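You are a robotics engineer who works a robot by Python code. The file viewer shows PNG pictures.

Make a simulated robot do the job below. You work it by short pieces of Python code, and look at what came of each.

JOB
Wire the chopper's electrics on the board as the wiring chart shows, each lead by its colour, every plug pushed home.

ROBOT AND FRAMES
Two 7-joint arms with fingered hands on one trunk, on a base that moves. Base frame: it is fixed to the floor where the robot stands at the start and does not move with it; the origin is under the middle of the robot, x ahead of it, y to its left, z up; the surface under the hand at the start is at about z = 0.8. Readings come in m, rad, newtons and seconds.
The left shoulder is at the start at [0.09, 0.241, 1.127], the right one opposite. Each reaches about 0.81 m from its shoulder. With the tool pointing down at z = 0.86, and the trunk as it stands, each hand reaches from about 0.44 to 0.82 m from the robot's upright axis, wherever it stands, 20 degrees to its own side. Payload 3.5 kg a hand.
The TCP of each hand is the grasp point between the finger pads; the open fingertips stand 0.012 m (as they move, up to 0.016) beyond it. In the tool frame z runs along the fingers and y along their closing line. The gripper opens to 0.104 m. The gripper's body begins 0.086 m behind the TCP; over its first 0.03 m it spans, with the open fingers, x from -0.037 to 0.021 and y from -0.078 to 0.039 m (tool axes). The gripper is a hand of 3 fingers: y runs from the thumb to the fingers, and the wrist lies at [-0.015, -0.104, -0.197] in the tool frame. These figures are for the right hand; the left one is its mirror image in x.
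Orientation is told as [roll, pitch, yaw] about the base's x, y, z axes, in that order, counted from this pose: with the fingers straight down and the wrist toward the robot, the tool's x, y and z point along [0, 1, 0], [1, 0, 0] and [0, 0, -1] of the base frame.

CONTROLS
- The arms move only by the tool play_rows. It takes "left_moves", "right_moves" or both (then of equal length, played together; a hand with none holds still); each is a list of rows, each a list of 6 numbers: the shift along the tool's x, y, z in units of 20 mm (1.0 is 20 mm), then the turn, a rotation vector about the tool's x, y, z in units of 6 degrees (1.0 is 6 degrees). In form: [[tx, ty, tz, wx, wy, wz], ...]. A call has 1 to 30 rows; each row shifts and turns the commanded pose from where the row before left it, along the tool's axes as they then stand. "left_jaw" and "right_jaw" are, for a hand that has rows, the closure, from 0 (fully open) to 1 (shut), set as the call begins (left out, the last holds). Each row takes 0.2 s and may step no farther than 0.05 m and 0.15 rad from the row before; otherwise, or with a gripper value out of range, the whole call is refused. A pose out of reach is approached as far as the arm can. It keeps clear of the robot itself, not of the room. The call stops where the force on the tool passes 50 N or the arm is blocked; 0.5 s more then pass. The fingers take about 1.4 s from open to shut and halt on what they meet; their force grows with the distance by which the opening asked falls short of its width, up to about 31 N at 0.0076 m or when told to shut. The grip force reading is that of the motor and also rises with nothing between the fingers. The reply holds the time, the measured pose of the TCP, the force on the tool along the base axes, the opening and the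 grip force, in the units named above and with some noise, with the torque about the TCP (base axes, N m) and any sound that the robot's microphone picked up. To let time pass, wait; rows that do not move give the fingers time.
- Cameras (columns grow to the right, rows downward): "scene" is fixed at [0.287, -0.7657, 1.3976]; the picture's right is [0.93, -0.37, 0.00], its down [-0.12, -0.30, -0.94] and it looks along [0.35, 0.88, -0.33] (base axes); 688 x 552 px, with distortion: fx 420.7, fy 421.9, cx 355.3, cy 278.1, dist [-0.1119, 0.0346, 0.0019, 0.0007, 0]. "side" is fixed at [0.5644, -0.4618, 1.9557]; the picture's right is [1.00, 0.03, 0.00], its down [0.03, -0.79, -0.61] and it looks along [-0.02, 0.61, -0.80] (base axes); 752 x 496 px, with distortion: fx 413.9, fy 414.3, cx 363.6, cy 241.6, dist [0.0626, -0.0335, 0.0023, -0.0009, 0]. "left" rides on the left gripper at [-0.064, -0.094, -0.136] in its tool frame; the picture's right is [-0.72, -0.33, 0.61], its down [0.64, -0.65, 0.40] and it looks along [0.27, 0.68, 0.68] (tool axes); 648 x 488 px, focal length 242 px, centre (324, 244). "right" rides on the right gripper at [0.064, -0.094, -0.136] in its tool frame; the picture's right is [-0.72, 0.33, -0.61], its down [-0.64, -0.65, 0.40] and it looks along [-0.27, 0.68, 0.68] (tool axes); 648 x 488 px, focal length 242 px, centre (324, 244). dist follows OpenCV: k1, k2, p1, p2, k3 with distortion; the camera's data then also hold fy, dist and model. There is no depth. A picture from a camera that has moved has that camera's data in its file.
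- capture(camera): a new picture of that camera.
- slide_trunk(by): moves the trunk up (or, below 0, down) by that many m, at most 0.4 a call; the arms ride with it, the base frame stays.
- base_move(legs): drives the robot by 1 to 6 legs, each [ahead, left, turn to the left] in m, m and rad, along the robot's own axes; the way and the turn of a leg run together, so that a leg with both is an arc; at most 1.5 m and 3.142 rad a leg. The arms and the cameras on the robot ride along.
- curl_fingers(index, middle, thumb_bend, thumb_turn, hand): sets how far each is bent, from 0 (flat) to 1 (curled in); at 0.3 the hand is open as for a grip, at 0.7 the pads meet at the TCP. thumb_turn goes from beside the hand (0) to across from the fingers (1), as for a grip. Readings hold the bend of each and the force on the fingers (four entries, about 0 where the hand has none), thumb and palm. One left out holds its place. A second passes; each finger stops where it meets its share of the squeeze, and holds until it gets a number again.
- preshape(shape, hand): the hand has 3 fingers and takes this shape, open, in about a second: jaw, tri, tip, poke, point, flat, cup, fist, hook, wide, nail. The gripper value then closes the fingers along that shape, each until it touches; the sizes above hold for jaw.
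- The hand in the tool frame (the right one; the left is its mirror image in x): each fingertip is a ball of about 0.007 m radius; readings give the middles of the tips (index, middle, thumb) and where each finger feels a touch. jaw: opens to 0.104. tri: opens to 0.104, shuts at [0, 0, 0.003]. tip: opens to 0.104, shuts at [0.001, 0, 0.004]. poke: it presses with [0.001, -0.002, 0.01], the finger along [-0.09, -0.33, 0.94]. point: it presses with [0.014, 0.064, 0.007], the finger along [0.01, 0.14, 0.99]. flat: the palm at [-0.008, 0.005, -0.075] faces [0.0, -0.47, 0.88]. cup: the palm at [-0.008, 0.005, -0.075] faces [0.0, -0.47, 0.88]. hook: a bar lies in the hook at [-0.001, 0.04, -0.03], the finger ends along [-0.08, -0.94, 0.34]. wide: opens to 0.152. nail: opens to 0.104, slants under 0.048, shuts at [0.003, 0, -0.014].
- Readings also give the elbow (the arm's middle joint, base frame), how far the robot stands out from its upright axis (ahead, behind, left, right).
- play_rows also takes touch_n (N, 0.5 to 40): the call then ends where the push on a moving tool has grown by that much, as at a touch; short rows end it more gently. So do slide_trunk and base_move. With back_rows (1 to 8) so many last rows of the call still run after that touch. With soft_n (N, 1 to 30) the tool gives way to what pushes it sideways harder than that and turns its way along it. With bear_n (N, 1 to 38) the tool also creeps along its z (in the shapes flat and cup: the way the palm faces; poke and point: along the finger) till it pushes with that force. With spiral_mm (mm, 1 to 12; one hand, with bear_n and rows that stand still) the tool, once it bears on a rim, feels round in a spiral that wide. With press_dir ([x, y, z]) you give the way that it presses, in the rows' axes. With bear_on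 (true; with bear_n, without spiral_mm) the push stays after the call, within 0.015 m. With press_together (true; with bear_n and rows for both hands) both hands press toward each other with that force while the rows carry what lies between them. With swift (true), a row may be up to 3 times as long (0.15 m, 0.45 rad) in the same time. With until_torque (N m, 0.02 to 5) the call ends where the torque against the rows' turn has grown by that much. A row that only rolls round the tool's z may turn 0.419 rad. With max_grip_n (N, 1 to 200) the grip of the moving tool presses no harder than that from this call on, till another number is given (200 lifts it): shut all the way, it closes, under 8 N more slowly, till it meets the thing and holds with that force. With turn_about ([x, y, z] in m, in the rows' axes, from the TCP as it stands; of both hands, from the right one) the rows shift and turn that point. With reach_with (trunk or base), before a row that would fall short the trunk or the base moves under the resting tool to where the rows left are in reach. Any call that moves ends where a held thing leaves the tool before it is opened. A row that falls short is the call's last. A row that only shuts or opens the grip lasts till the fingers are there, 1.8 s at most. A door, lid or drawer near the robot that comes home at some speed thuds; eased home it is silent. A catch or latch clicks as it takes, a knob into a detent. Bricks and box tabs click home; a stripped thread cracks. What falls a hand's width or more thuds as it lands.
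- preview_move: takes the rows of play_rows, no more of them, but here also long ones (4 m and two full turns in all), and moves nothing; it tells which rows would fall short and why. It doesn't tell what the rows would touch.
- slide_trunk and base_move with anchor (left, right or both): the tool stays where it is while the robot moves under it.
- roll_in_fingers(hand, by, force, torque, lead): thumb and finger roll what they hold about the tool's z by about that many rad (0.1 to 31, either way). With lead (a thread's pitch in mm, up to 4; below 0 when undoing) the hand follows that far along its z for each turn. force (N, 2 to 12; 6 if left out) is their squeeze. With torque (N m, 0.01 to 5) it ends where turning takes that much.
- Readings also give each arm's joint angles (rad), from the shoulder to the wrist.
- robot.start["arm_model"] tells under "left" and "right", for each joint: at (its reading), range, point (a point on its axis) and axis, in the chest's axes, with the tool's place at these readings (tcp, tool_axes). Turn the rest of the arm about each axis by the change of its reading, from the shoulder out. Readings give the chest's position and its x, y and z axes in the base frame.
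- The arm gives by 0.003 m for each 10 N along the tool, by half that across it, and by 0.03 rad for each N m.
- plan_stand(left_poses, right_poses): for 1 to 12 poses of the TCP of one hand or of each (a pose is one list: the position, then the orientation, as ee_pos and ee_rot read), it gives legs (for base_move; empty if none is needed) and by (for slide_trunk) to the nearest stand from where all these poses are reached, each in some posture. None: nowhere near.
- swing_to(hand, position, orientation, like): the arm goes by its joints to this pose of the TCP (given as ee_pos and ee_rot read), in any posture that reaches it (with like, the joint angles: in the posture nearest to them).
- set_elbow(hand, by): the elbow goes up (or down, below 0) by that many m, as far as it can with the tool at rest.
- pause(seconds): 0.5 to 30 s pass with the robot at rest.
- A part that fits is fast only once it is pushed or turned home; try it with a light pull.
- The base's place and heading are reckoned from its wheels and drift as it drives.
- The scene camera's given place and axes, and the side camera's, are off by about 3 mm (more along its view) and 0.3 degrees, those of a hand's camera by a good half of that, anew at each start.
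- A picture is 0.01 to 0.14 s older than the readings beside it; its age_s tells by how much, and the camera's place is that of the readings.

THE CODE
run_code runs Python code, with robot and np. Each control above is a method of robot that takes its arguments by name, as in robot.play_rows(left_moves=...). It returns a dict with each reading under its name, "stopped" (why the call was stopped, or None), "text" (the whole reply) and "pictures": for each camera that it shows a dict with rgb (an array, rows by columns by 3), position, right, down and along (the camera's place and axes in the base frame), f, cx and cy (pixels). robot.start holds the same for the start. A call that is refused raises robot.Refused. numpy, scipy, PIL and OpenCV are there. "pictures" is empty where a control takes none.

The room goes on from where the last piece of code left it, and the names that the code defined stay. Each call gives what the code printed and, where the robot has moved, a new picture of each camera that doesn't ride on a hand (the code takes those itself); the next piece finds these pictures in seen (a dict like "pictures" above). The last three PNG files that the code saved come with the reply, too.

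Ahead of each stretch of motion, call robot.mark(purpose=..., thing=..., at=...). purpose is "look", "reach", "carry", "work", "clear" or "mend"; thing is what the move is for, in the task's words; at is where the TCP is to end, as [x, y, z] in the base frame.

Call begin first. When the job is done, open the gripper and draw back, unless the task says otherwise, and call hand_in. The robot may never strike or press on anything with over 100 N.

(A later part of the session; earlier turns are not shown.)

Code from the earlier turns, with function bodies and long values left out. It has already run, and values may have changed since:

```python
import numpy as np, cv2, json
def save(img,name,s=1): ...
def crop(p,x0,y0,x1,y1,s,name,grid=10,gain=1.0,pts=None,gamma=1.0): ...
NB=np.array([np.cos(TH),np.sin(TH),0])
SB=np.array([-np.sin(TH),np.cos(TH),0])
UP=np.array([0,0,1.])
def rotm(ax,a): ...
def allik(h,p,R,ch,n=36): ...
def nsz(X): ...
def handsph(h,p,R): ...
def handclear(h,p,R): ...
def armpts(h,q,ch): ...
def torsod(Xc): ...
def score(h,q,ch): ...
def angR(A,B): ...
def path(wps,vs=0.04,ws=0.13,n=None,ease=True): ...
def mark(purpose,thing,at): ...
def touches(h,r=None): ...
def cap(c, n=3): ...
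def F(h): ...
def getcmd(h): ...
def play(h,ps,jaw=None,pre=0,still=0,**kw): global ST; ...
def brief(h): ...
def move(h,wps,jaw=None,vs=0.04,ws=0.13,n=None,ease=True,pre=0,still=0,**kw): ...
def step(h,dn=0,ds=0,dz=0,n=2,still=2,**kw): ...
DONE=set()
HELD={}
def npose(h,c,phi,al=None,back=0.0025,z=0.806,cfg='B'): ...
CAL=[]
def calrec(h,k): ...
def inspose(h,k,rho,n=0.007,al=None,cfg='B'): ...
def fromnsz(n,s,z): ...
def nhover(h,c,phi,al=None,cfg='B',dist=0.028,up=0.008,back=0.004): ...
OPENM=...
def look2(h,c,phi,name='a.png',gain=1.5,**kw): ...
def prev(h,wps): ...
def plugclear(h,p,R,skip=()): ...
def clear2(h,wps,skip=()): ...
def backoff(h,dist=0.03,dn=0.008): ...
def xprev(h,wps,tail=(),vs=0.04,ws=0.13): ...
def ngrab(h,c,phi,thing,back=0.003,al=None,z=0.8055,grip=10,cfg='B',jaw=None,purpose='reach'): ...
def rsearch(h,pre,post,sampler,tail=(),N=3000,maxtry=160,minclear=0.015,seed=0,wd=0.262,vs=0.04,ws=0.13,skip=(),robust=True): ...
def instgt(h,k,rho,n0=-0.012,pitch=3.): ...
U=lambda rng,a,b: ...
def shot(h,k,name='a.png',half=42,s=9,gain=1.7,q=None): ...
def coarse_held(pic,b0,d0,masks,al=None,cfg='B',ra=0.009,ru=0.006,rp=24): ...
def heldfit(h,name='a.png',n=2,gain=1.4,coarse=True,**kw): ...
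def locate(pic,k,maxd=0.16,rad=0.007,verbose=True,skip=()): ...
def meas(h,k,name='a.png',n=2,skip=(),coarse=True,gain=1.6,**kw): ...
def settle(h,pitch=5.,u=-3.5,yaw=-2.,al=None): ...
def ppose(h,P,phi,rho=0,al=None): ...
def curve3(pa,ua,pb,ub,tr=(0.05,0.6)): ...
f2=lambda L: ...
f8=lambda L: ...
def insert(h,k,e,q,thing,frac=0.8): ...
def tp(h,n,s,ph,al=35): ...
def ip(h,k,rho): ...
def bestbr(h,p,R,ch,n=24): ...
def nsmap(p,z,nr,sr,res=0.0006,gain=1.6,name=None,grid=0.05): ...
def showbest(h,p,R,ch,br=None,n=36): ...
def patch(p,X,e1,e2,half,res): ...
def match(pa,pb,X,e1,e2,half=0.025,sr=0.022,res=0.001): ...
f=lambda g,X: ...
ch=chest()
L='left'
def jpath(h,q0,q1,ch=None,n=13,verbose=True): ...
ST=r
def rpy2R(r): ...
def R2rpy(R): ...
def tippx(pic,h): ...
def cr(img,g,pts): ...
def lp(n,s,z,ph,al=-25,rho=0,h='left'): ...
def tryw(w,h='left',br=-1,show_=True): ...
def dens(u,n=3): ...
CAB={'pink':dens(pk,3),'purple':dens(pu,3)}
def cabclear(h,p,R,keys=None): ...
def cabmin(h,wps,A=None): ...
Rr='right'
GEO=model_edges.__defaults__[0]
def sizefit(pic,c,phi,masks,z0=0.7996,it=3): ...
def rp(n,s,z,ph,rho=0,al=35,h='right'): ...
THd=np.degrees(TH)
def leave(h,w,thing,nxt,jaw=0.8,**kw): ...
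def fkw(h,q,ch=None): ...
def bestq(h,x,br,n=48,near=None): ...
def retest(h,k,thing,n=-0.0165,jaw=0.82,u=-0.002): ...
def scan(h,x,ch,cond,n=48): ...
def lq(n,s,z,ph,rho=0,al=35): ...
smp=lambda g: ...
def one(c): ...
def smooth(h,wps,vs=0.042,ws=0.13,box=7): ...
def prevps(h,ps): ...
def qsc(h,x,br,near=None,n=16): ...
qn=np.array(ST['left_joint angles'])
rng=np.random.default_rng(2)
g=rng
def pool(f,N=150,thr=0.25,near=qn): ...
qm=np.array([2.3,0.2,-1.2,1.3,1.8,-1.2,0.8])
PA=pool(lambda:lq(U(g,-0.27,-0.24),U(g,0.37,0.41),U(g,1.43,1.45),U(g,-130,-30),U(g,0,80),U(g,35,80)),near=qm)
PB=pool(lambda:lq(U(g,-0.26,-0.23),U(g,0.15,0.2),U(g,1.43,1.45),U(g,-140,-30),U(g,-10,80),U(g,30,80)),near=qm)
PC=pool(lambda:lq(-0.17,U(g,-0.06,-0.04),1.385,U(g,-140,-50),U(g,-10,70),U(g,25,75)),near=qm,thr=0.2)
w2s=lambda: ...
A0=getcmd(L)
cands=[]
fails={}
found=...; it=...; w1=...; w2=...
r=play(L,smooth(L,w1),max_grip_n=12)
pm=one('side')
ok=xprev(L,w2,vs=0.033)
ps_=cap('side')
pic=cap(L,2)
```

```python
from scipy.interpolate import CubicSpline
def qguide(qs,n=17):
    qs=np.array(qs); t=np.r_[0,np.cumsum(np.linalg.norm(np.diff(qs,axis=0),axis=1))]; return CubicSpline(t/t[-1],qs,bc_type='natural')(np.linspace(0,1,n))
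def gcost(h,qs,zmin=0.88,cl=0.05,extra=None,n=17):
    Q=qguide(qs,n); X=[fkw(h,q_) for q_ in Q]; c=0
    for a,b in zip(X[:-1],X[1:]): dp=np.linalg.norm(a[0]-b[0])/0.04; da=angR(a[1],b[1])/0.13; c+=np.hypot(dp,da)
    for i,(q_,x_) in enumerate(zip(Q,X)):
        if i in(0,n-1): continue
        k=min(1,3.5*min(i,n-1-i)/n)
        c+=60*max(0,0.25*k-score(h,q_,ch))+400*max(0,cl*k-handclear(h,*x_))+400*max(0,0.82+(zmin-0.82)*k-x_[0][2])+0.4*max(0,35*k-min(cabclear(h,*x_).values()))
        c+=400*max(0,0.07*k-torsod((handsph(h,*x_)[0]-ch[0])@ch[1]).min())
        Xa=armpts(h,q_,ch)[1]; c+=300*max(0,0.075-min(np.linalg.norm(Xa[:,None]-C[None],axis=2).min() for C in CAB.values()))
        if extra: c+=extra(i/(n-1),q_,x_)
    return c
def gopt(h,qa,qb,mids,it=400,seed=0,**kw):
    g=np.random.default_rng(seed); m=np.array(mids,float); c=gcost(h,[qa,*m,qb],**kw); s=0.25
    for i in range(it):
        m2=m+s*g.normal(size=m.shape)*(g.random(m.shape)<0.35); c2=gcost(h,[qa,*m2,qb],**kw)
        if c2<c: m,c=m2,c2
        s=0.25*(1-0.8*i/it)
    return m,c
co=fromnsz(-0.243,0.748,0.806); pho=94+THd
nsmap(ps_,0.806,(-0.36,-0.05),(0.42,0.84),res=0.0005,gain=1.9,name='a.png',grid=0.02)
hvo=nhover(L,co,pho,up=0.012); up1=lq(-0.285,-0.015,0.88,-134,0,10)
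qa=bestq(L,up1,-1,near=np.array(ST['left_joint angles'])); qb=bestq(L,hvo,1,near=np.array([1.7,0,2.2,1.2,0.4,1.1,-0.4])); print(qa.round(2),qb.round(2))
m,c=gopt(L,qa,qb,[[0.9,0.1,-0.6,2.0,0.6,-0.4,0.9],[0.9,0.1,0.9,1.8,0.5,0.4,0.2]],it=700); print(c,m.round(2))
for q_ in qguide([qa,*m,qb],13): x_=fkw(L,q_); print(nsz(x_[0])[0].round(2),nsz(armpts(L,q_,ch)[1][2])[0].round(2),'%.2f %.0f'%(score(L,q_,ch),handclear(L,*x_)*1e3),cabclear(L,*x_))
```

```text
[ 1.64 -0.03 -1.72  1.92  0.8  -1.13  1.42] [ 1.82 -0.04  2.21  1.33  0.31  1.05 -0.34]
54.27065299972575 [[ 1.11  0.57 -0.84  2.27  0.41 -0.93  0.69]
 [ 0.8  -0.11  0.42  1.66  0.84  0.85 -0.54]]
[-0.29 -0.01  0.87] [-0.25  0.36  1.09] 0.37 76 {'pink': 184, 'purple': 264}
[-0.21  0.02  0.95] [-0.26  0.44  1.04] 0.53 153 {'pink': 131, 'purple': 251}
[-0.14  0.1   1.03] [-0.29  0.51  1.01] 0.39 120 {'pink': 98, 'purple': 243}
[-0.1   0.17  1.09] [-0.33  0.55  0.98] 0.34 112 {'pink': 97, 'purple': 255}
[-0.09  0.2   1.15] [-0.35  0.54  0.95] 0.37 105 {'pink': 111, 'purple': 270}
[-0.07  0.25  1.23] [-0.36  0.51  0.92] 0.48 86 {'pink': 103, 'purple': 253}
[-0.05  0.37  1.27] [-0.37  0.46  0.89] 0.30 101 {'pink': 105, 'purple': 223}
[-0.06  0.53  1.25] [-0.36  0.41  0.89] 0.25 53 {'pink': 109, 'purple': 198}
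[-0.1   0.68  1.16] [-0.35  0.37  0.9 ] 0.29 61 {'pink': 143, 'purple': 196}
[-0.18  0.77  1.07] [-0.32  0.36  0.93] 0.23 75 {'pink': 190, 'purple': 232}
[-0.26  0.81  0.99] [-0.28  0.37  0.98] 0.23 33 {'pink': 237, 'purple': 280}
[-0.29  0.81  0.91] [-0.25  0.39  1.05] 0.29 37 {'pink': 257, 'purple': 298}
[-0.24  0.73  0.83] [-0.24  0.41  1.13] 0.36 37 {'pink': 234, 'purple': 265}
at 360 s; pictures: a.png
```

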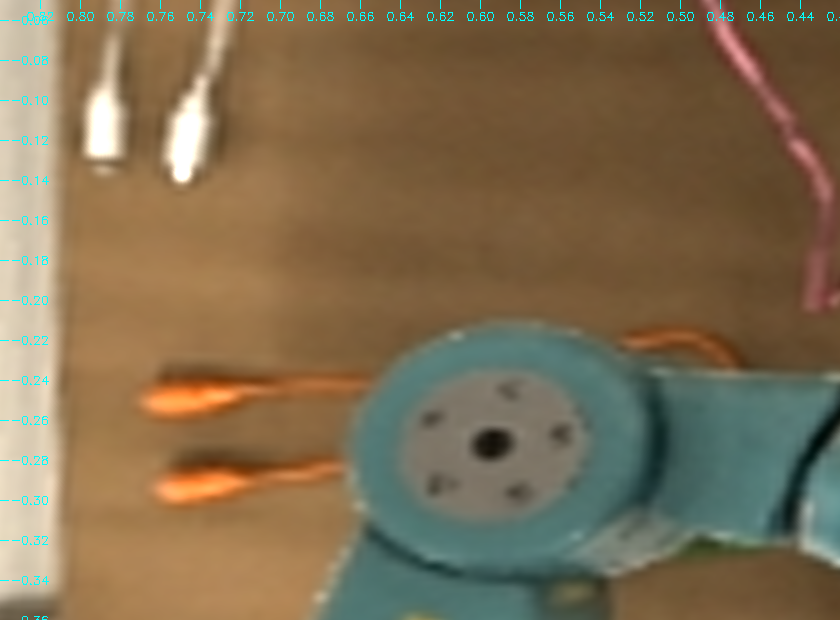

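```python
for n_,s_ in((-0.247,0.748),(-0.29,0.742)):
  for dz in(0,0.07,0.14):
    ch2=(ch[0]+[0,0,dz],ch[1])
    for al_,rho in((35,0),(28,0),(20,0),(10,0),(28,10),(28,20)):
        x_=ppose(L,fromnsz(n_,s_,0.806),94+THd,rho,np.radians(al_)); print(n_,dz,al_,rho,scan(L,x_,ch2,lambda q:q[5]>0 and q[2]<0 and q[0]>0.5))
```

```text
-0.247 0 35 0 0.25 [1.69, 1.02, -2.15, 1.22, -1.7, 1.75, 0.5]
-0.247 0 28 0 0.30 [1.75, 1.04, -2.21, 1.2, -1.6, 1.71, 0.39]
-0.247 0 20 0 0.29 [1.81, 1.05, -2.27, 1.15, -1.48, 1.67, 0.24]
-0.247 0 10 0 0.30 [1.74, 1.09, -2.14, 1.06, -1.43, 1.71, 0.05]
-0.247 0 28 10 0.36 [1.73, 1.19, -2.07, 1.39, -1.73, 1.65, 0.51]
-0.247 0 28 20 0.30 [1.87, 1.29, -2.2, 1.55, -1.79, 1.5, 0.63]
-0.247 0.07 35 0 0.37 [1.43, 0.9, -2.03, 0.99, -1.72, 1.64, 0.46]
-0.247 0.07 28 0 0.41 [1.48, 0.93, -2.07, 0.98, -1.62, 1.6, 0.34]
-0.247 0.07 20 0 0.44 [1.52, 0.95, -2.12, 0.94, -1.49, 1.56, 0.19]
-0.247 0.07 10 0 0.41 [1.46, 0.97, -1.99, 0.84, -1.44, 1.6, -0.02]
-0.247 0.07 28 10 0.49 [1.44, 1.09, -1.91, 1.21, -1.77, 1.52, 0.49]
-0.247 0.07 28 20 0.51 [1.49, 1.2, -1.95, 1.39, -1.84, 1.38, 0.64]
-0.247 0.14 35 0 0.19 [0.91, 0.64, -0.89, 0.54, -2.59, 1.72, 0.17]
-0.247 0.14 28 0 0.20 [0.9, 0.66, -0.75, 0.55, -2.61, 1.73, 0.05]
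-0.247 0.14 20 0 0.15 [0.91, 0.66, -0.65, 0.5, -2.6, 1.73, -0.1]
-0.247 0.14 10 0 none
-0.247 0.14 28 10 0.58 [1.22, 0.92, -1.82, 0.93, -1.77, 1.39, 0.43]
-0.247 0.14 28 20 0.74 [1.23, 1.06, -1.82, 1.16, -1.86, 1.25, 0.6]
-0.29 0 35 0 0.26 [1.77, 1.15, -2.24, 1.46, -1.71, 1.74, 0.61]
-0.29 0 28 0 0.25 [1.86, 1.17, -2.32, 1.44, -1.62, 1.69, 0.5]
-0.29 0 20 0 0.28 [1.77, 1.23, -2.15, 1.4, -1.61, 1.72, 0.35]
-0.29 0 10 0 0.31 [1.87, 1.24, -2.26, 1.32, -1.46, 1.67, 0.16]
-0.29 0 28 10 0.27 [1.83, 1.31, -2.19, 1.59, -1.76, 1.64, 0.6]
-0.29 0 28 20 0.16 [1.54, 1.45, -1.81, 1.74, -1.91, 1.59, 0.67]
-0.29 0.07 35 0 0.38 [1.46, 1.05, -2.06, 1.26, -1.75, 1.63, 0.6]
-0.29 0.07 28 0 0.43 [1.53, 1.08, -2.12, 1.25, -1.66, 1.57, 0.48]
-0.29 0.07 20 0 0.41 [1.44, 1.13, -1.95, 1.22, -1.65, 1.6, 0.32]
-0.29 0.07 10 0 0.45 [1.51, 1.14, -2.03, 1.14, -1.49, 1.56, 0.12]
-0.29 0.07 28 10 0.46 [1.44, 1.22, -1.93, 1.43, -1.82, 1.51, 0.6]
-0.29 0.07 28 20 0.41 [1.49, 1.32, -1.99, 1.59, -1.9, 1.37, 0.72]
-0.29 0.14 35 0 0.50 [1.22, 0.88, -1.95, 0.95, -1.76, 1.51, 0.52]
-0.29 0.14 28 0 0.54 [1.26, 0.92, -1.99, 0.96, -1.66, 1.46, 0.4]
-0.29 0.14 20 0 0.53 [1.3, 0.95, -2.03, 0.93, -1.53, 1.42, 0.24]
-0.29 0.14 10 0 0.50 [1.24, 0.98, -1.89, 0.85, -1.47, 1.45, 0.02]
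-0.29 0.14 28 10 0.62 [1.18, 1.07, -1.8, 1.19, -1.84, 1.39, 0.56]
-0.29 0.14 28 20 0.59 [1.17, 1.18, -1.8, 1.37, -1.94, 1.24, 0.71]
at 360 s; pictures: none, as the robot has not moved
```

```python
co=fromnsz(-0.249,0.748,0.806); hvo=nhover(L,co,pho,up=0.012)
qb=bestq(L,hvo,1,near=np.array([1.7,1.0,-2.15,1.3,-1.7,1.7,0.5])); print(qb.round(2),score(L,qb,ch))
jpath(L,qa,qb)
m,c=gopt(L,qa,qb,[qa+(qb-qa)*0.33+[0,0.1,0,0.3,0,0,0],qa+(qb-qa)*0.66+[0,0.1,0,0.3,0,0,0]],it=700); print(c,m.round(2))
Q=qguide([qa,*m,qb],13)
for q_ in Q: x_=fkw(L,q_); print(nsz(x_[0])[0].round(2),nsz(armpts(L,q_,ch)[1][2])[0].round(2),'%.2f %.0f'%(score(L,q_,ch),handclear(L,*x_)*1e3),cabclear(L,*x_))
w=[up1]+[fkw(L,q_) for q_ in Q[1:-1]]+[hvo]
tl=[npose(L,co,pho),lq(-0.24,0.72,0.9,85,10),lq(-0.2,0.55,1.15,45,45),lq(-0.18,0.3,1.2,10,55),inspose(L,'b_in',55)]
print(xprev(L,w,tl))
```

```text
[ 1.81  1.06 -2.18  1.36 -1.67  1.84  0.57] 0.1649670084376813
[[-0.285 -0.015  0.866  0.076  0.183  0.057  0.063]
 [-0.228 -0.026  0.882  0.084  0.184  0.074  0.104]
 [-0.182 -0.023  0.899  0.094  0.173  0.087  0.143]
 [-0.15  -0.006  0.909  0.1    0.158  0.101  0.181]
 [-0.13   0.024  0.908  0.097  0.126  0.115  0.218]
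 [-0.119  0.067  0.892  0.085  0.099  0.129  0.254]
 [-0.114  0.126  0.864  0.063  0.078  0.142  0.287]
 [-0.114  0.202  0.829  0.033  0.063  0.155  0.302]
 [-0.12   0.296  0.795 -0.004  0.054  0.168  0.304]
 [-0.133  0.405  0.772 -0.028  0.065  0.181  0.31 ]
 [-0.159  0.522  0.768 -0.03   0.055  0.193  0.343]
 [-0.198  0.636  0.787 -0.008  0.064  0.205  0.385]
 [-0.249  0.735  0.829  0.037  0.077  0.217  0.426]]
29.58730051926171 [[ 1.79  0.85 -2.12  2.35 -0.23 -0.07  1.6 ]
 [ 2.18  1.22 -2.28  1.98 -0.73  1.27  1.48]]
[-0.29 -0.01  0.87] [-0.25  0.36  1.09] 0.37 76 {'pink': 184, 'purple': 264}
[-0.26  0.02  0.86] [-0.24  0.43  1.09] 0.55 67 {'pink': 124, 'purple': 208}
[-0.26  0.06  0.87] [-0.26  0.49  1.09] 0.42 66 {'pink': 88, 'purple': 171}
[-0.28  0.1   0.88] [-0.28  0.55  1.1 ] 0.32 73 {'pink': 73, 'purple': 152}
[-0.3   0.14  0.89] [-0.31  0.59  1.11] 0.27 83 {'pink': 67, 'purple': 146}
[-0.31  0.19  0.9 ] [-0.35  0.63  1.13] 0.28 92 {'pink': 62, 'purple': 143}
[-0.32  0.25  0.9 ] [-0.38  0.65  1.15] 0.35 99 {'pink': 65, 'purple': 143}
[-0.31  0.33  0.9 ] [-0.41  0.66  1.16] 0.31 102 {'pink': 74, 'purple': 165}
[-0.3   0.41  0.89] [-0.42  0.67  1.16] 0.29 100 {'pink': 94, 'purple': 192}
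[-0.29  0.5   0.88] [-0.42  0.67  1.16] 0.29 86 {'pink': 134, 'purple': 235}
[-0.27  0.59  0.85] [-0.41  0.67  1.16] 0.31 62 {'pink': 191, 'purple': 270}
[-0.26  0.67  0.84] [-0.39  0.66  1.14] 0.26 43 {'pink': 228, 'purple': 276}
[-0.25  0.73  0.83] [-0.37  0.65  1.12] 0.16 37 {'pink': 233, 'purple': 266}
(True, 'every row is in reach', 25)
at 360 s; pictures: scene, side
```

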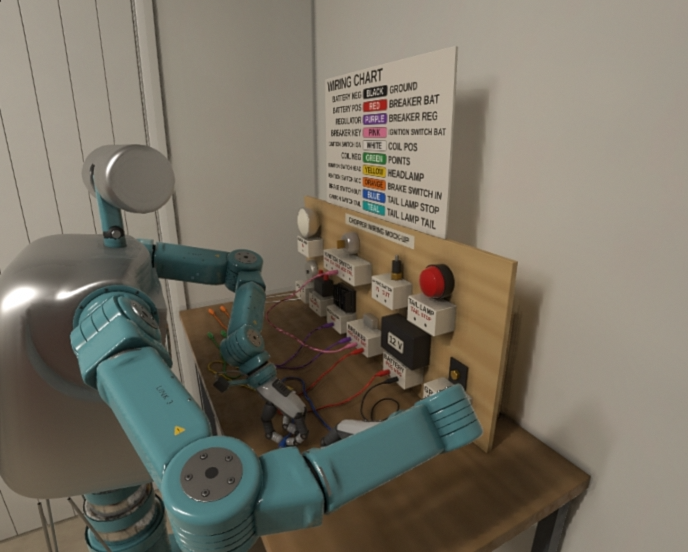

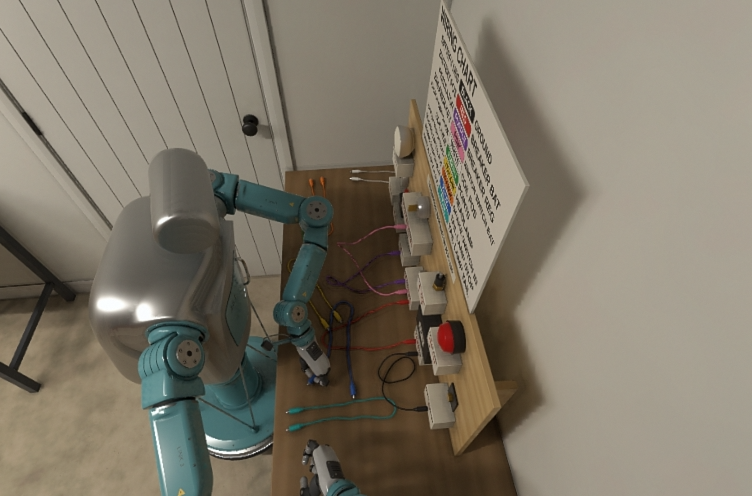

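```python
def zroll(x,a): return (x[0],x[1]@rotm(UP,a))
xi=inspose(L,'b_in',55); print(xprev(L,w,tl+[zroll(xi,0.9),zroll(xi,-0.9)]))
ps=path([getcmd(L)]+w); print(prevps(L,ps),len(ps))
if prevps(L,ps)[0] and xprev(L,w,tl+[zroll(xi,0.9),zroll(xi,-0.9)])[0]:
    mark('clear','blue lead',up1[0]); play(L,ps[:4],jaw=0.81,pre=2); brief(L)
    mark('reach','orange lead',hvo[0]); play(L,ps[3:]); brief(L); print(ST['left_joint angles'])
    ps_=cap('side'); nsmap(ps_,0.805,(-0.42,0.08),(-0.25,0.35),res=0.0006,gain=1.7,name='b.png')
    GEO['RB']=0.0066; co2,pho2,q=look2(L,co,pho,gain=1.6,search=0.011); xo=sizefit(q,co2,pho2,[OPENM[L]])
```

```text
(True, 'every row is in reach', 23)
(True, 'every row is in reach') 28
t 362.2 left pos [0.4185, -0.0435, 0.8675] F(n,s,z) [-0.3 -0.9  0.5] w 0.0197 gf 0.0 touch None []
t 367.4 left pos [0.3632, 0.6958, 0.8281] F(n,s,z) [-1.2  0.2 -1. ] w 0.0197 gf 0.0 touch None []
[1.874, 1.031, -2.295, 1.361, -1.611, 1.794, 0.572]
plug [0.3667 0.7107 0.8062] phi 104.1 pitch -0.0 n 45 mad 0.23
RB 6.81 pin 6.68 [-0.2439  0.7472  0.    ] phi 96.7 46 0.21
at 367 s; pictures: scene, side, b.png, a.png
```

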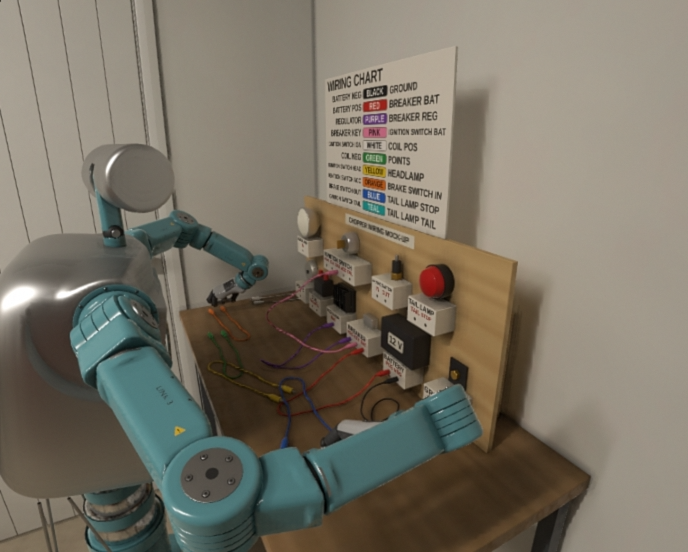

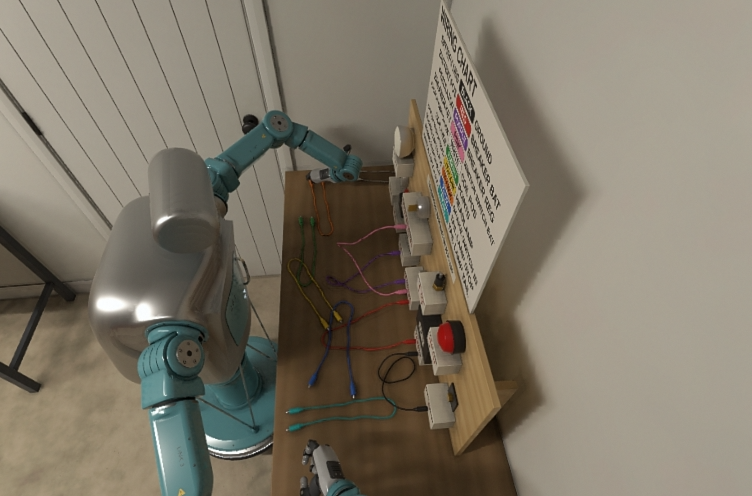

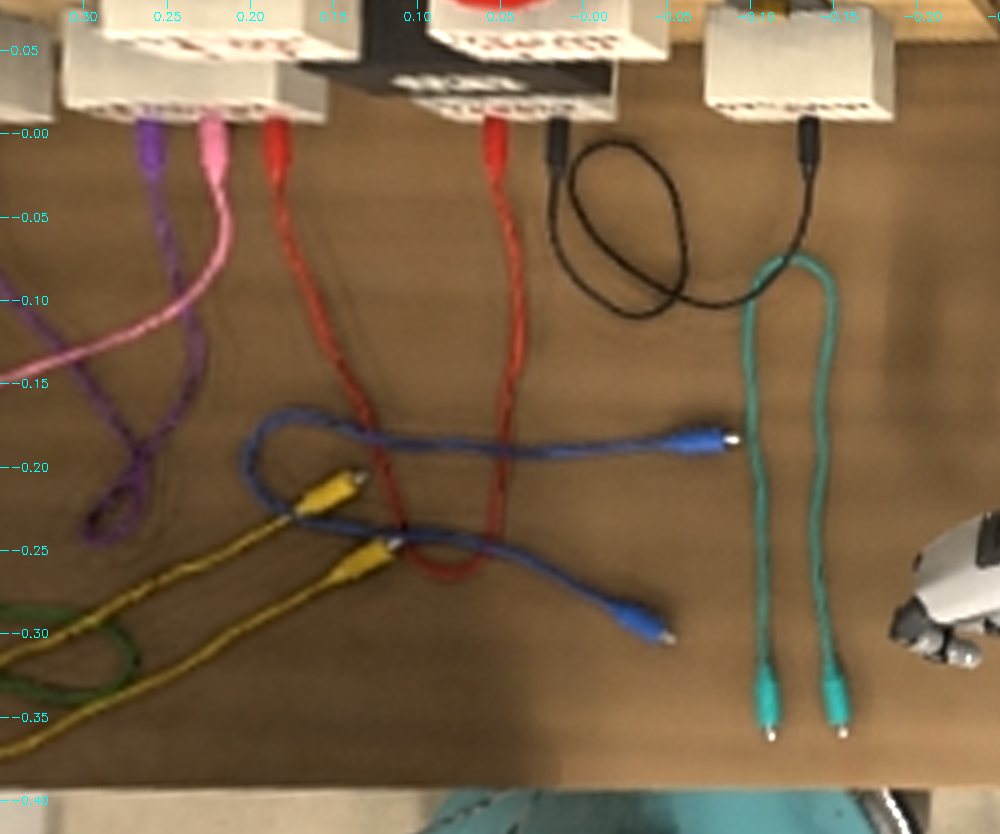

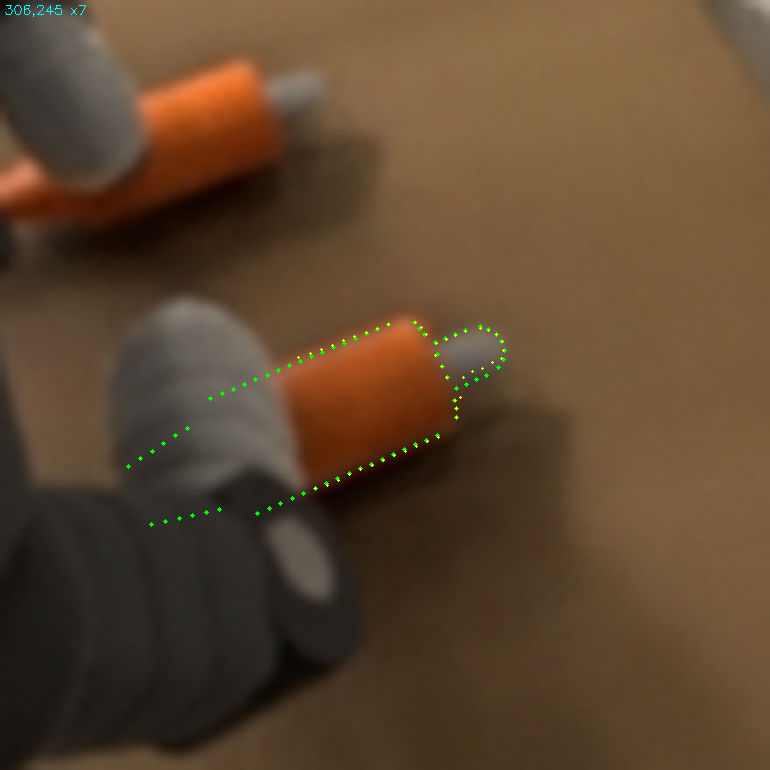

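```python
GEO['RB']=0.0068; cb=fromnsz(-0.186,-0.071,0.8064); phb=-89+THd
hv=nhover(Rr,cb,phb,up=0.012)
smp=lambda g:[rp(U(g,-0.30,-0.22),U(g,-0.16,-0.08),U(g,0.87,0.92),U(g,-150,-115),U(g,-5,20))]
w=rsearch(Rr,[],[hv],smp,tail=[npose(Rr,cb,phb)],N=300,minclear=0.025)
if w:
    print(clear2(Rr,w)); mark('reach','blue lead',hv[0]); move(Rr,w,jaw=0.79); print(ST['right_joint angles'])
    cb2,phb2,q=look2(Rr,cb,phb,gain=1.5,search=0.009,z=0.8064); print(nsz(cb2),phb2-THd)
```

```text
try 1 rows 15 [([-0.243, -0.137, 0.886], [-115.0, -2.0])]
[(124, 99), (124, 99), (123, 99), (122, 99), (119, 99), (116, 99), (93, 99), (65, 99), (45, 99), (37, 99), (34, 99), (33, 99), (35, 99), (33, 88), (34, 77), (34, 74)]
t 370.9 right pos [0.5156, -0.0806, 0.8277] F(n,s,z) [ 0.2  0.5 -0.7] w 0.0214 gf 0.0 touch None []
[1.752, 0.197, -2.107, 1.23, -1.129, 1.888, 1.154]
plug [ 0.52   -0.0974  0.8063] phi -79.5 pitch -0.0 n 51 mad 0.26
[[-0.18529442 -0.07330566  0.8063402 ]] -86.11846726032036
at 371 s; pictures: scene, side, a.png
```

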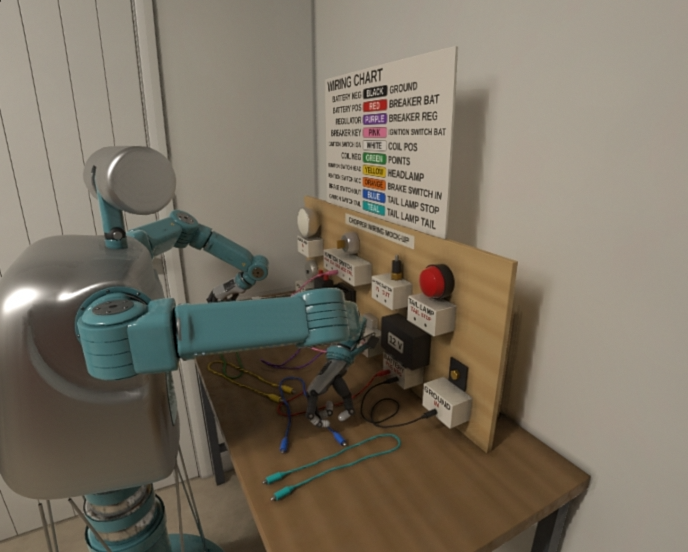

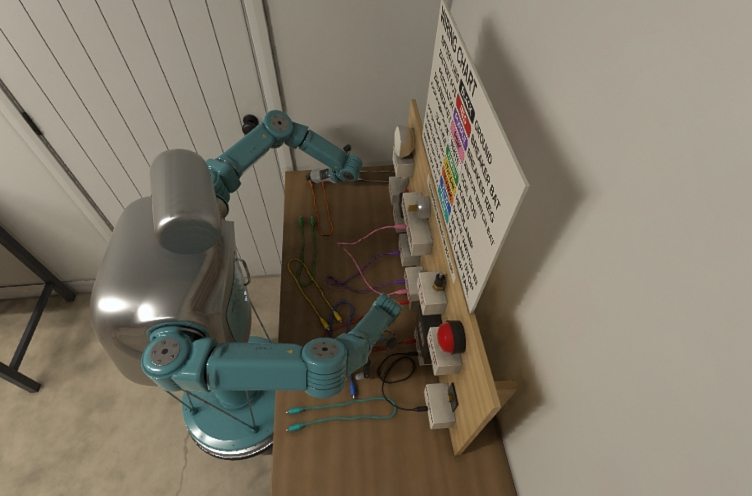

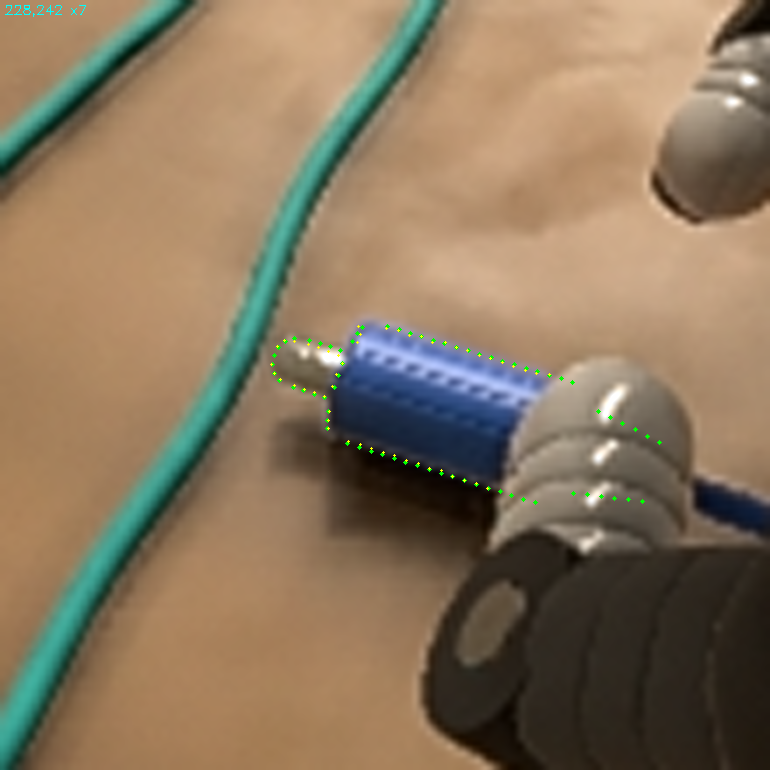

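```python
def carry(h,k,rho,smp,thing,lift=0.02,pitch=7,u=-3.5,yaw=-1,N=1200,gain=1.5,minclear=0.015,pre=None,cab=12,**kw):
    settle(h,pitch=pitch,u=u,yaw=yaw*(1 if h=='right' else 1)); p0,Ra=getcmd(h); pre=[(p0+lift*UP,Ra)] if pre is None else pre
    tgt=instgt(h,k,rho,n0=-0.016); post=[(tgt[0]-0.03*NB,tgt[1]),tgt]; fin=(tgt[0]+0.023*NB,tgt[1]); print('at home: hc %.1f pc %.1f'%(handclear(h,*fin)*1e3,plugclear(h,*fin)*1e3),cabclear(h,*fin))
    w=rsearch(h,pre,post,smp,tail=[(tgt[0]+0.032*NB,tgt[1])],N=N,minclear=minclear,**kw)
    if not w: return None
    cm=cabmin(h,w); print('clear',min(c[0] for c in clear2(h,w)[3:]),min(c[1] for c in clear2(h,w)),'cables',cm)
    if cm<cab: return None
    mark('carry',thing,tgt[0]); r=move(h,w,max_grip_n=10); print(ST[h+'_joint angles'])
    if r['stopped'] or touches(h) is None: return None
    return meas(h,k,gain=gain)
r=ngrab(Rr,cb2,phb2,'blue lead',back=0.003,z=0.8055,al=np.radians(36))
heldfit(Rr,gain=1.3,name='b.png')
smp=lambda g:[rp(U(g,-0.22,-0.15),U(g,-0.06,0.02),U(g,0.88,0.97),U(g,-65,-35),U(g,10,50))]
m_=carry(Rr,'b_out',65,smp,'blue lead')
ps_=cap('side'); nsmap(ps_,0.805,(-0.42,0.08),(-0.25,0.35),res=0.0006,gain=1.7,name='c.png')
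```

```text
t 372.3 right pos [0.5191, -0.1007, 0.7944] F(n,s,z) [-1.7  0.4  8.8] w 0.022 gf 0.0 touch [[-1.9, 20.9, -8.4], [-12.1, -0.3, -25.5], [-0.9, -20.9, -8.1]] []
   ff [4.0, 1.3, 0.1, 0.0, 3.2, 0.0] pinch z 0.8057
t 373.6 right pos [0.5195, -0.0998, 0.7944] F(n,s,z) [0.  0.4 6.2] w 0.0108 gf 10.0 touch [[2.2, 6.8, -11.1], [-10.1, 1.3, -25.8], [0.8, -12.5, -13.3]] []
   ff [6.8, 0.8, 0.0, 0.0, 6.8, 0.1] tips [[3.8, 9.1, -14.6], [3.4, -15.7, -15.8]]
ball [24.3 -3.  -3.8] yaw -0.3 (prior -1.2) pitch 11.9 lever 23.4 u -2.0 dy 0.4 n 52 mad 0.38 
at home: hc 5.6 pc 132.5 {'pink': 203, 'purple': 322}
try 1 rows 18 [([-0.169, -0.049, 0.897], [-57.0, 11.0])]
clear 21 49 cables 98
t 377.7 right pos [0.6554, 0.0521, 1.026] F(n,s,z) [ 0.4 -0.7  0.4] w 0.0082 gf 4.7 touch [[3.7, 3.7, -13.9], None, [2.1, -9.0, -15.2]] []
[1.995, 0.749, -1.662, 1.77, -1.515, 1.059, -0.119]
holes {'b_in': [0.1, -1.0], 'b_out': [-0.1, 0.2], 't_tail': [1.3, -0.1]} true-cmd [-1.3 -0.1 -2.8]
ball [23.1 -2.3 -1.9] yaw -0.7 (prior -2.8) pitch 7.3 lever 23.3 u -1.8 dy 1.1 n 51 mad 0.28 
ball-hole [-15.6  -2.9  -1.3] axis s,z deg [-0.5 -0.3]
at 378 s; pictures: scene, side, b.png, a.png, c.png
```

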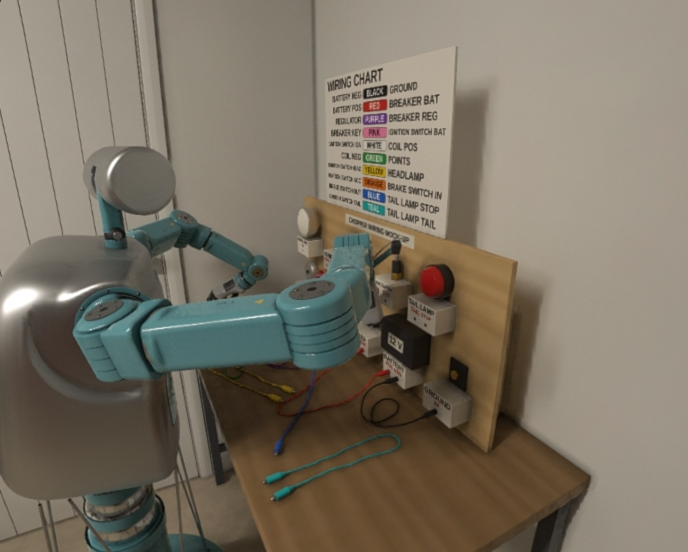

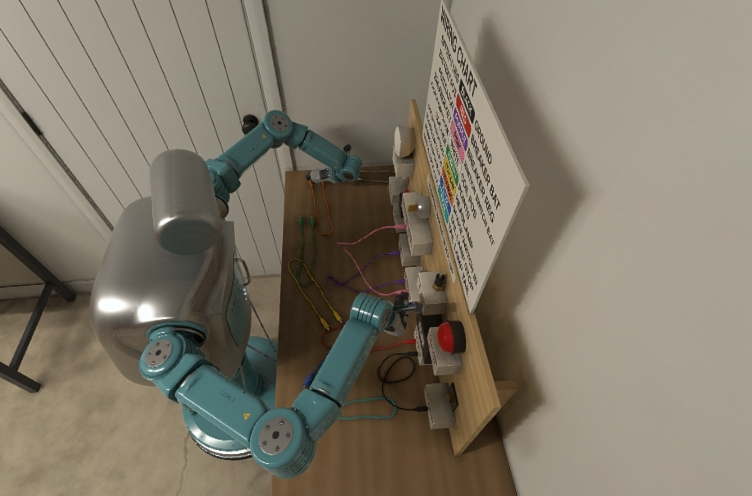

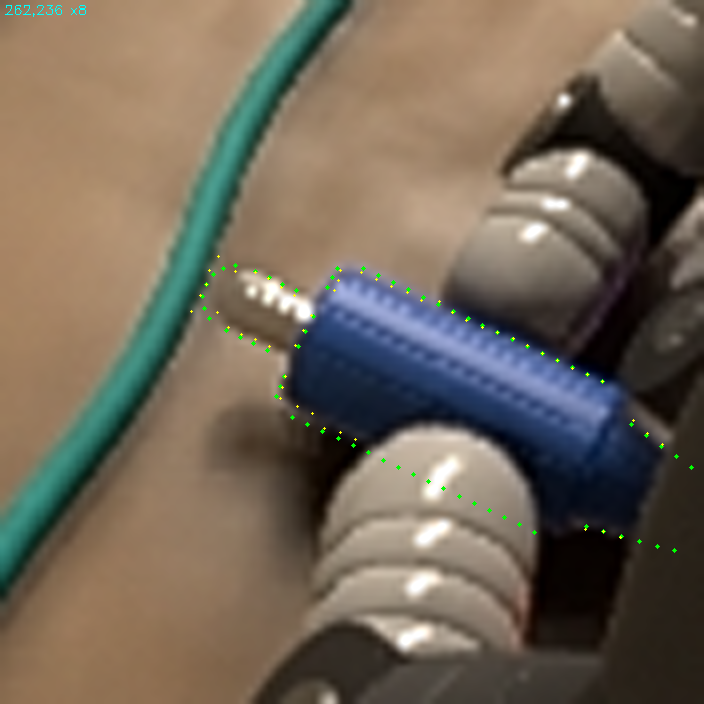

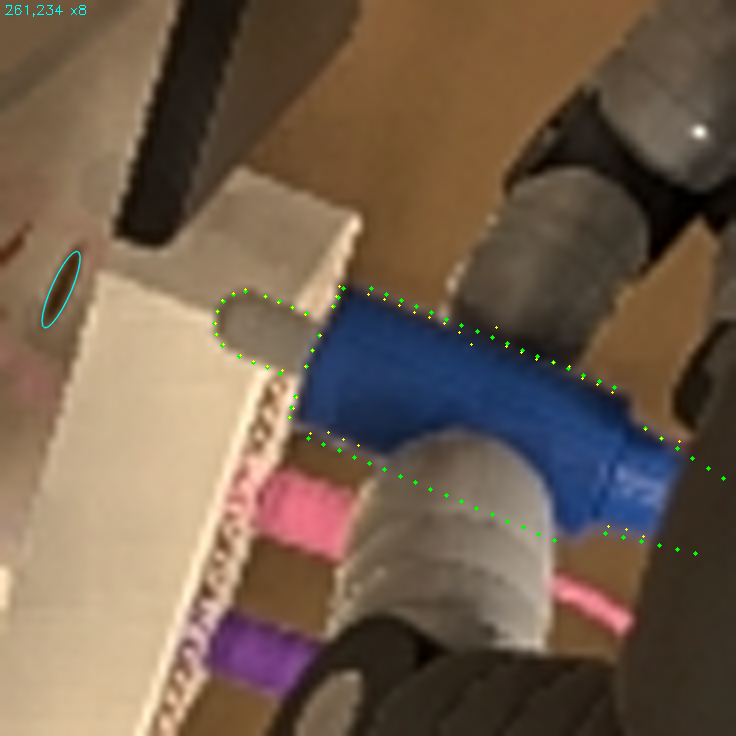

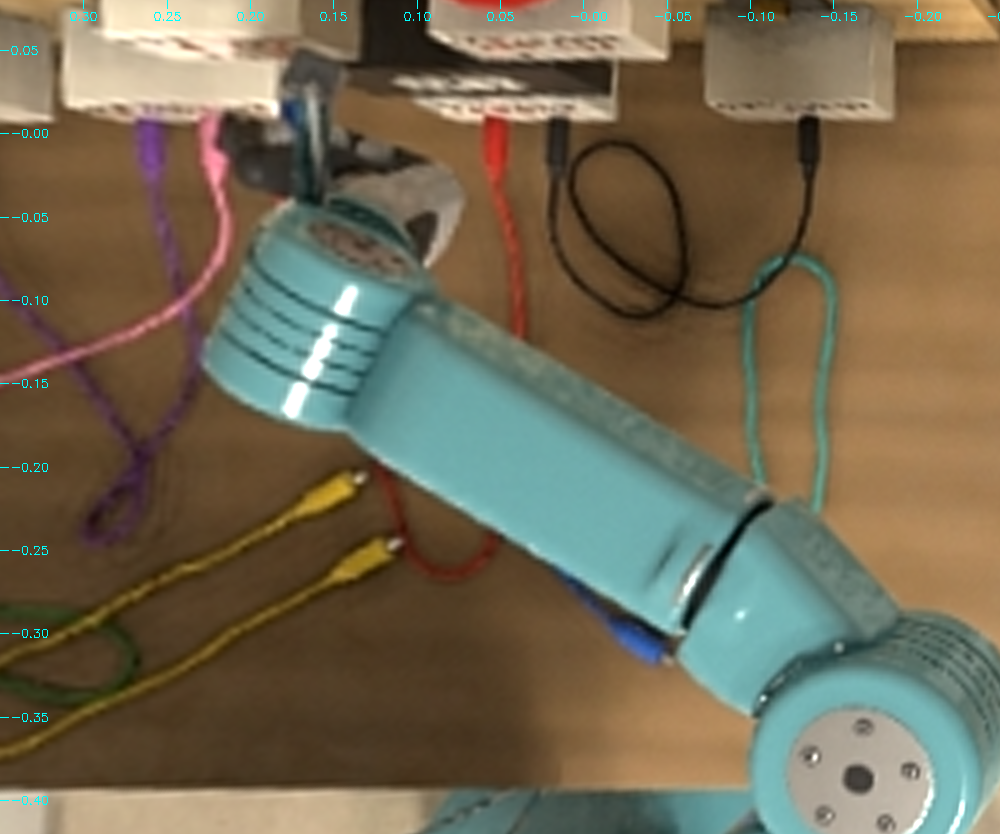

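```python
e,q,o=m_
ok=insert(Rr,'b_out',e,q,'blue lead'); print(ok,DONE)
```

```text
clear 6.6 99.0 every row is in reach
t 379.7 right pos [0.6718, 0.0579, 1.0293] F(n,s,z) [-4.3 -0.9 -1.3] w 0.0067 gf 11.4 touch [[3.8, 4.3, -13.4], None, [3.4, -7.5, -15.3]] []
   ff [9.5, 0.0, 0.0, 0.0, 8.2, 0.0]
t 380.8 right pos [0.6797, 0.0592, 1.0275] F(n,s,z) [-15.1  -2.3  -2. ] w 0.0053 gf 30.0 touch [[4.3, 5.3, -12.5], None, [3.0, -7.5, -14.9]] ['heard: snap']
{'h': 'right', 'k': 'b_out', 'cmd': array([-5.4, -1.9,  3.5]), 'meas': array([-15.5,  -0.8,   2. ]), 'F': array([-15.1,  -2.3,  -2. ])}
t 381.7 right pos [0.6772, 0.0576, 1.0277] F(n,s,z) [-2.7  0.3 -1.4] w 0.005 gf 6.9 touch [[6.2, 3.7, -12.0], None, [4.0, -8.1, -14.6]] []
{'h': 'right', 'k': 'b_out', 'cmd': array([-13.4,  -1.7,   3.6]), 'meas': array([-15. ,  -1.8,   1.9]), 'F': array([-2.7,  0.3, -1.4])}
held False
False {'k_bat', 'bat_pos', 'k_reg', 'i_bat', 'ground', 'bat_neg', 'k_key', 'reg'}
at 382 s; pictures: scene, side, a.png
```

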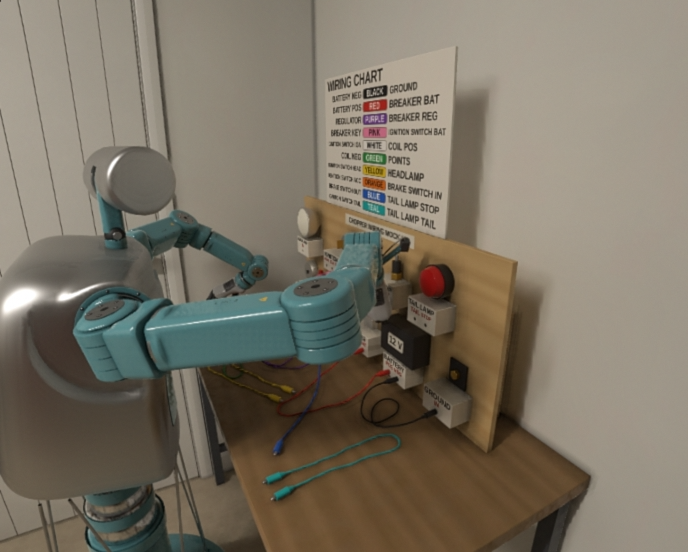

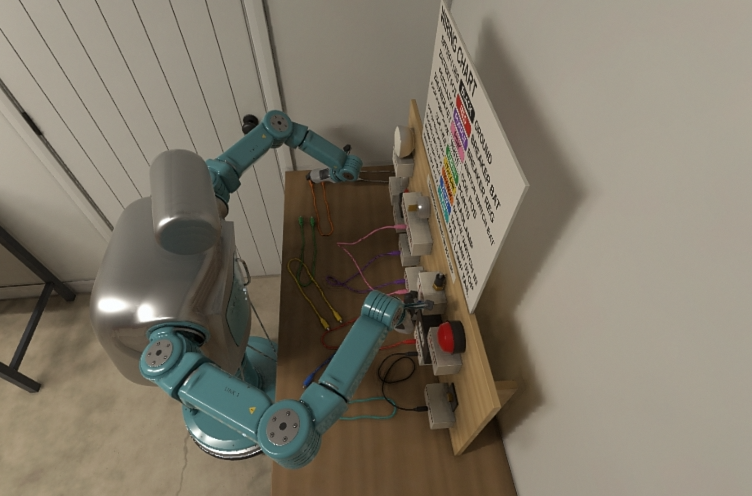

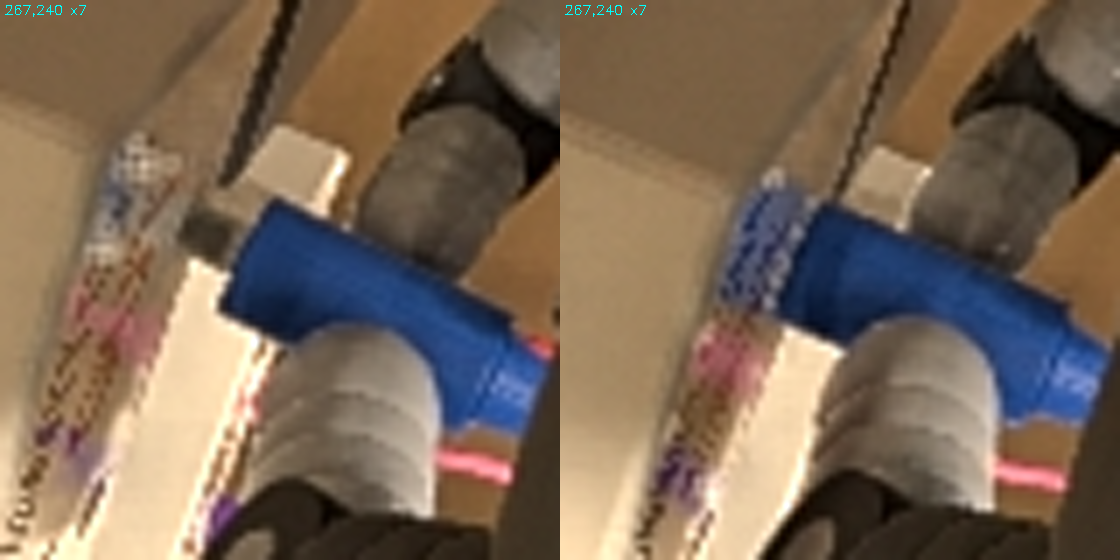

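```python
def pull(h,k,extra_=0.0022):
    f=F(h); c=CAL[-1]; dn=max(-0.0145,(c['meas'][0]-c['cmd'][0])*1e-3-extra_)
    step(h,dn=dn,ds=0.0003*f[1],dz=0.0003*f[2],n=2,still=0,max_grip_n=14); calrec(h,k)
    if F(h)[0]<1.5 and touches(h) is not None: step(h,dn=0.0005*(F(h)[0]-4),n=2,still=0,max_grip_n=14); calrec(h,k)
    if F(h)[0]>1.5 and touches(h) is not None: DONE.add(k)
    return k in DONE
step(Rr,dn=-0.004,n=2,still=0,max_grip_n=12); calrec(Rr,'b_out')
if F(Rr)[0]>1.5 and touches(Rr) is not None: DONE.add('b_out')
print('b_out' in DONE); shot(Rr,'b_out','c.png')
if 'b_out' in DONE:
    cb=fromnsz(-0.303,-0.033,0.8064); phb=-135+THd; hv=nhover(Rr,cb,phb,up=0.012,al=np.radians(36))
    smp=lambda g:[rp(U(g,-0.16,-0.10),U(g,-0.08,-0.03),U(g,1.0,1.06),U(g,-35,-5),U(g,35,60)),rp(U(g,-0.29,-0.2),U(g,-0.1,-0.05),U(g,0.89,0.96),U(g,-110,-70),U(g,0,30))]
    w=rsearch(Rr,[backoff(Rr)],[hv],smp,tail=[npose(Rr,cb,phb)],N=1000,minclear=0.03,skip=('b_out',))
    if w:
        print(clear2(Rr,w)); leave(Rr,w,'blue lead','blue lead',jaw=0.79)
        cb2,phb2,q=look2(Rr,cb,phb,gain=1.5,search=0.009,z=0.8064); print(nsz(cb2),phb2-THd)
```

```text
t 382.8 right pos [0.6754, 0.0579, 1.0264] F(n,s,z) [5.6 0.5 0.5] w 0.0044 gf 11.4 touch [[3.5, 4.2, -12.7], None, [3.3, -9.6, -14.4]] []
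{'h': 'right', 'k': 'b_out', 'cmd': array([-17.3,  -1.6,   4.1]), 'meas': array([-17.1,  -2.1,   1.2]), 'F': array([5.6, 0.5, 0.5])}
True
try 1 rows 24 [([-0.111, -0.039, 0.997], [-11.0, 53.0]), ([-0.219, -0.077, 0.886], [-100.0, 10.0])]
[(8, 9), (19, 16), (40, 31), (67, 53), (88, 77), (105, 97), (115, 99), (122, 99), (128, 99), (133, 99), (136, 99), (139, 99), (137, 99), (132, 99), (127, 99), (114, 96), (97, 76), (81, 57), (68, 40), (59, 27), (56, 27), (60, 33), (53, 45), (42, 59), (35, 67)]
t 389.9 right pos [0.4056, -0.0606, 0.8272] F(n,s,z) [-0.6 -0.3 -0.7] w 0.0221 gf 0.1 touch None []
[1.684, 0.543, -1.955, 1.599, -0.864, 1.555, 1.902]
plug [ 0.396  -0.0718  0.8063] phi -120.8 pitch 0.0 n 53 mad 0.40
[[-0.30550403 -0.03349492  0.80631763]] -127.43254300684737
at 390 s; pictures: scene, side, c.png, a.png
```

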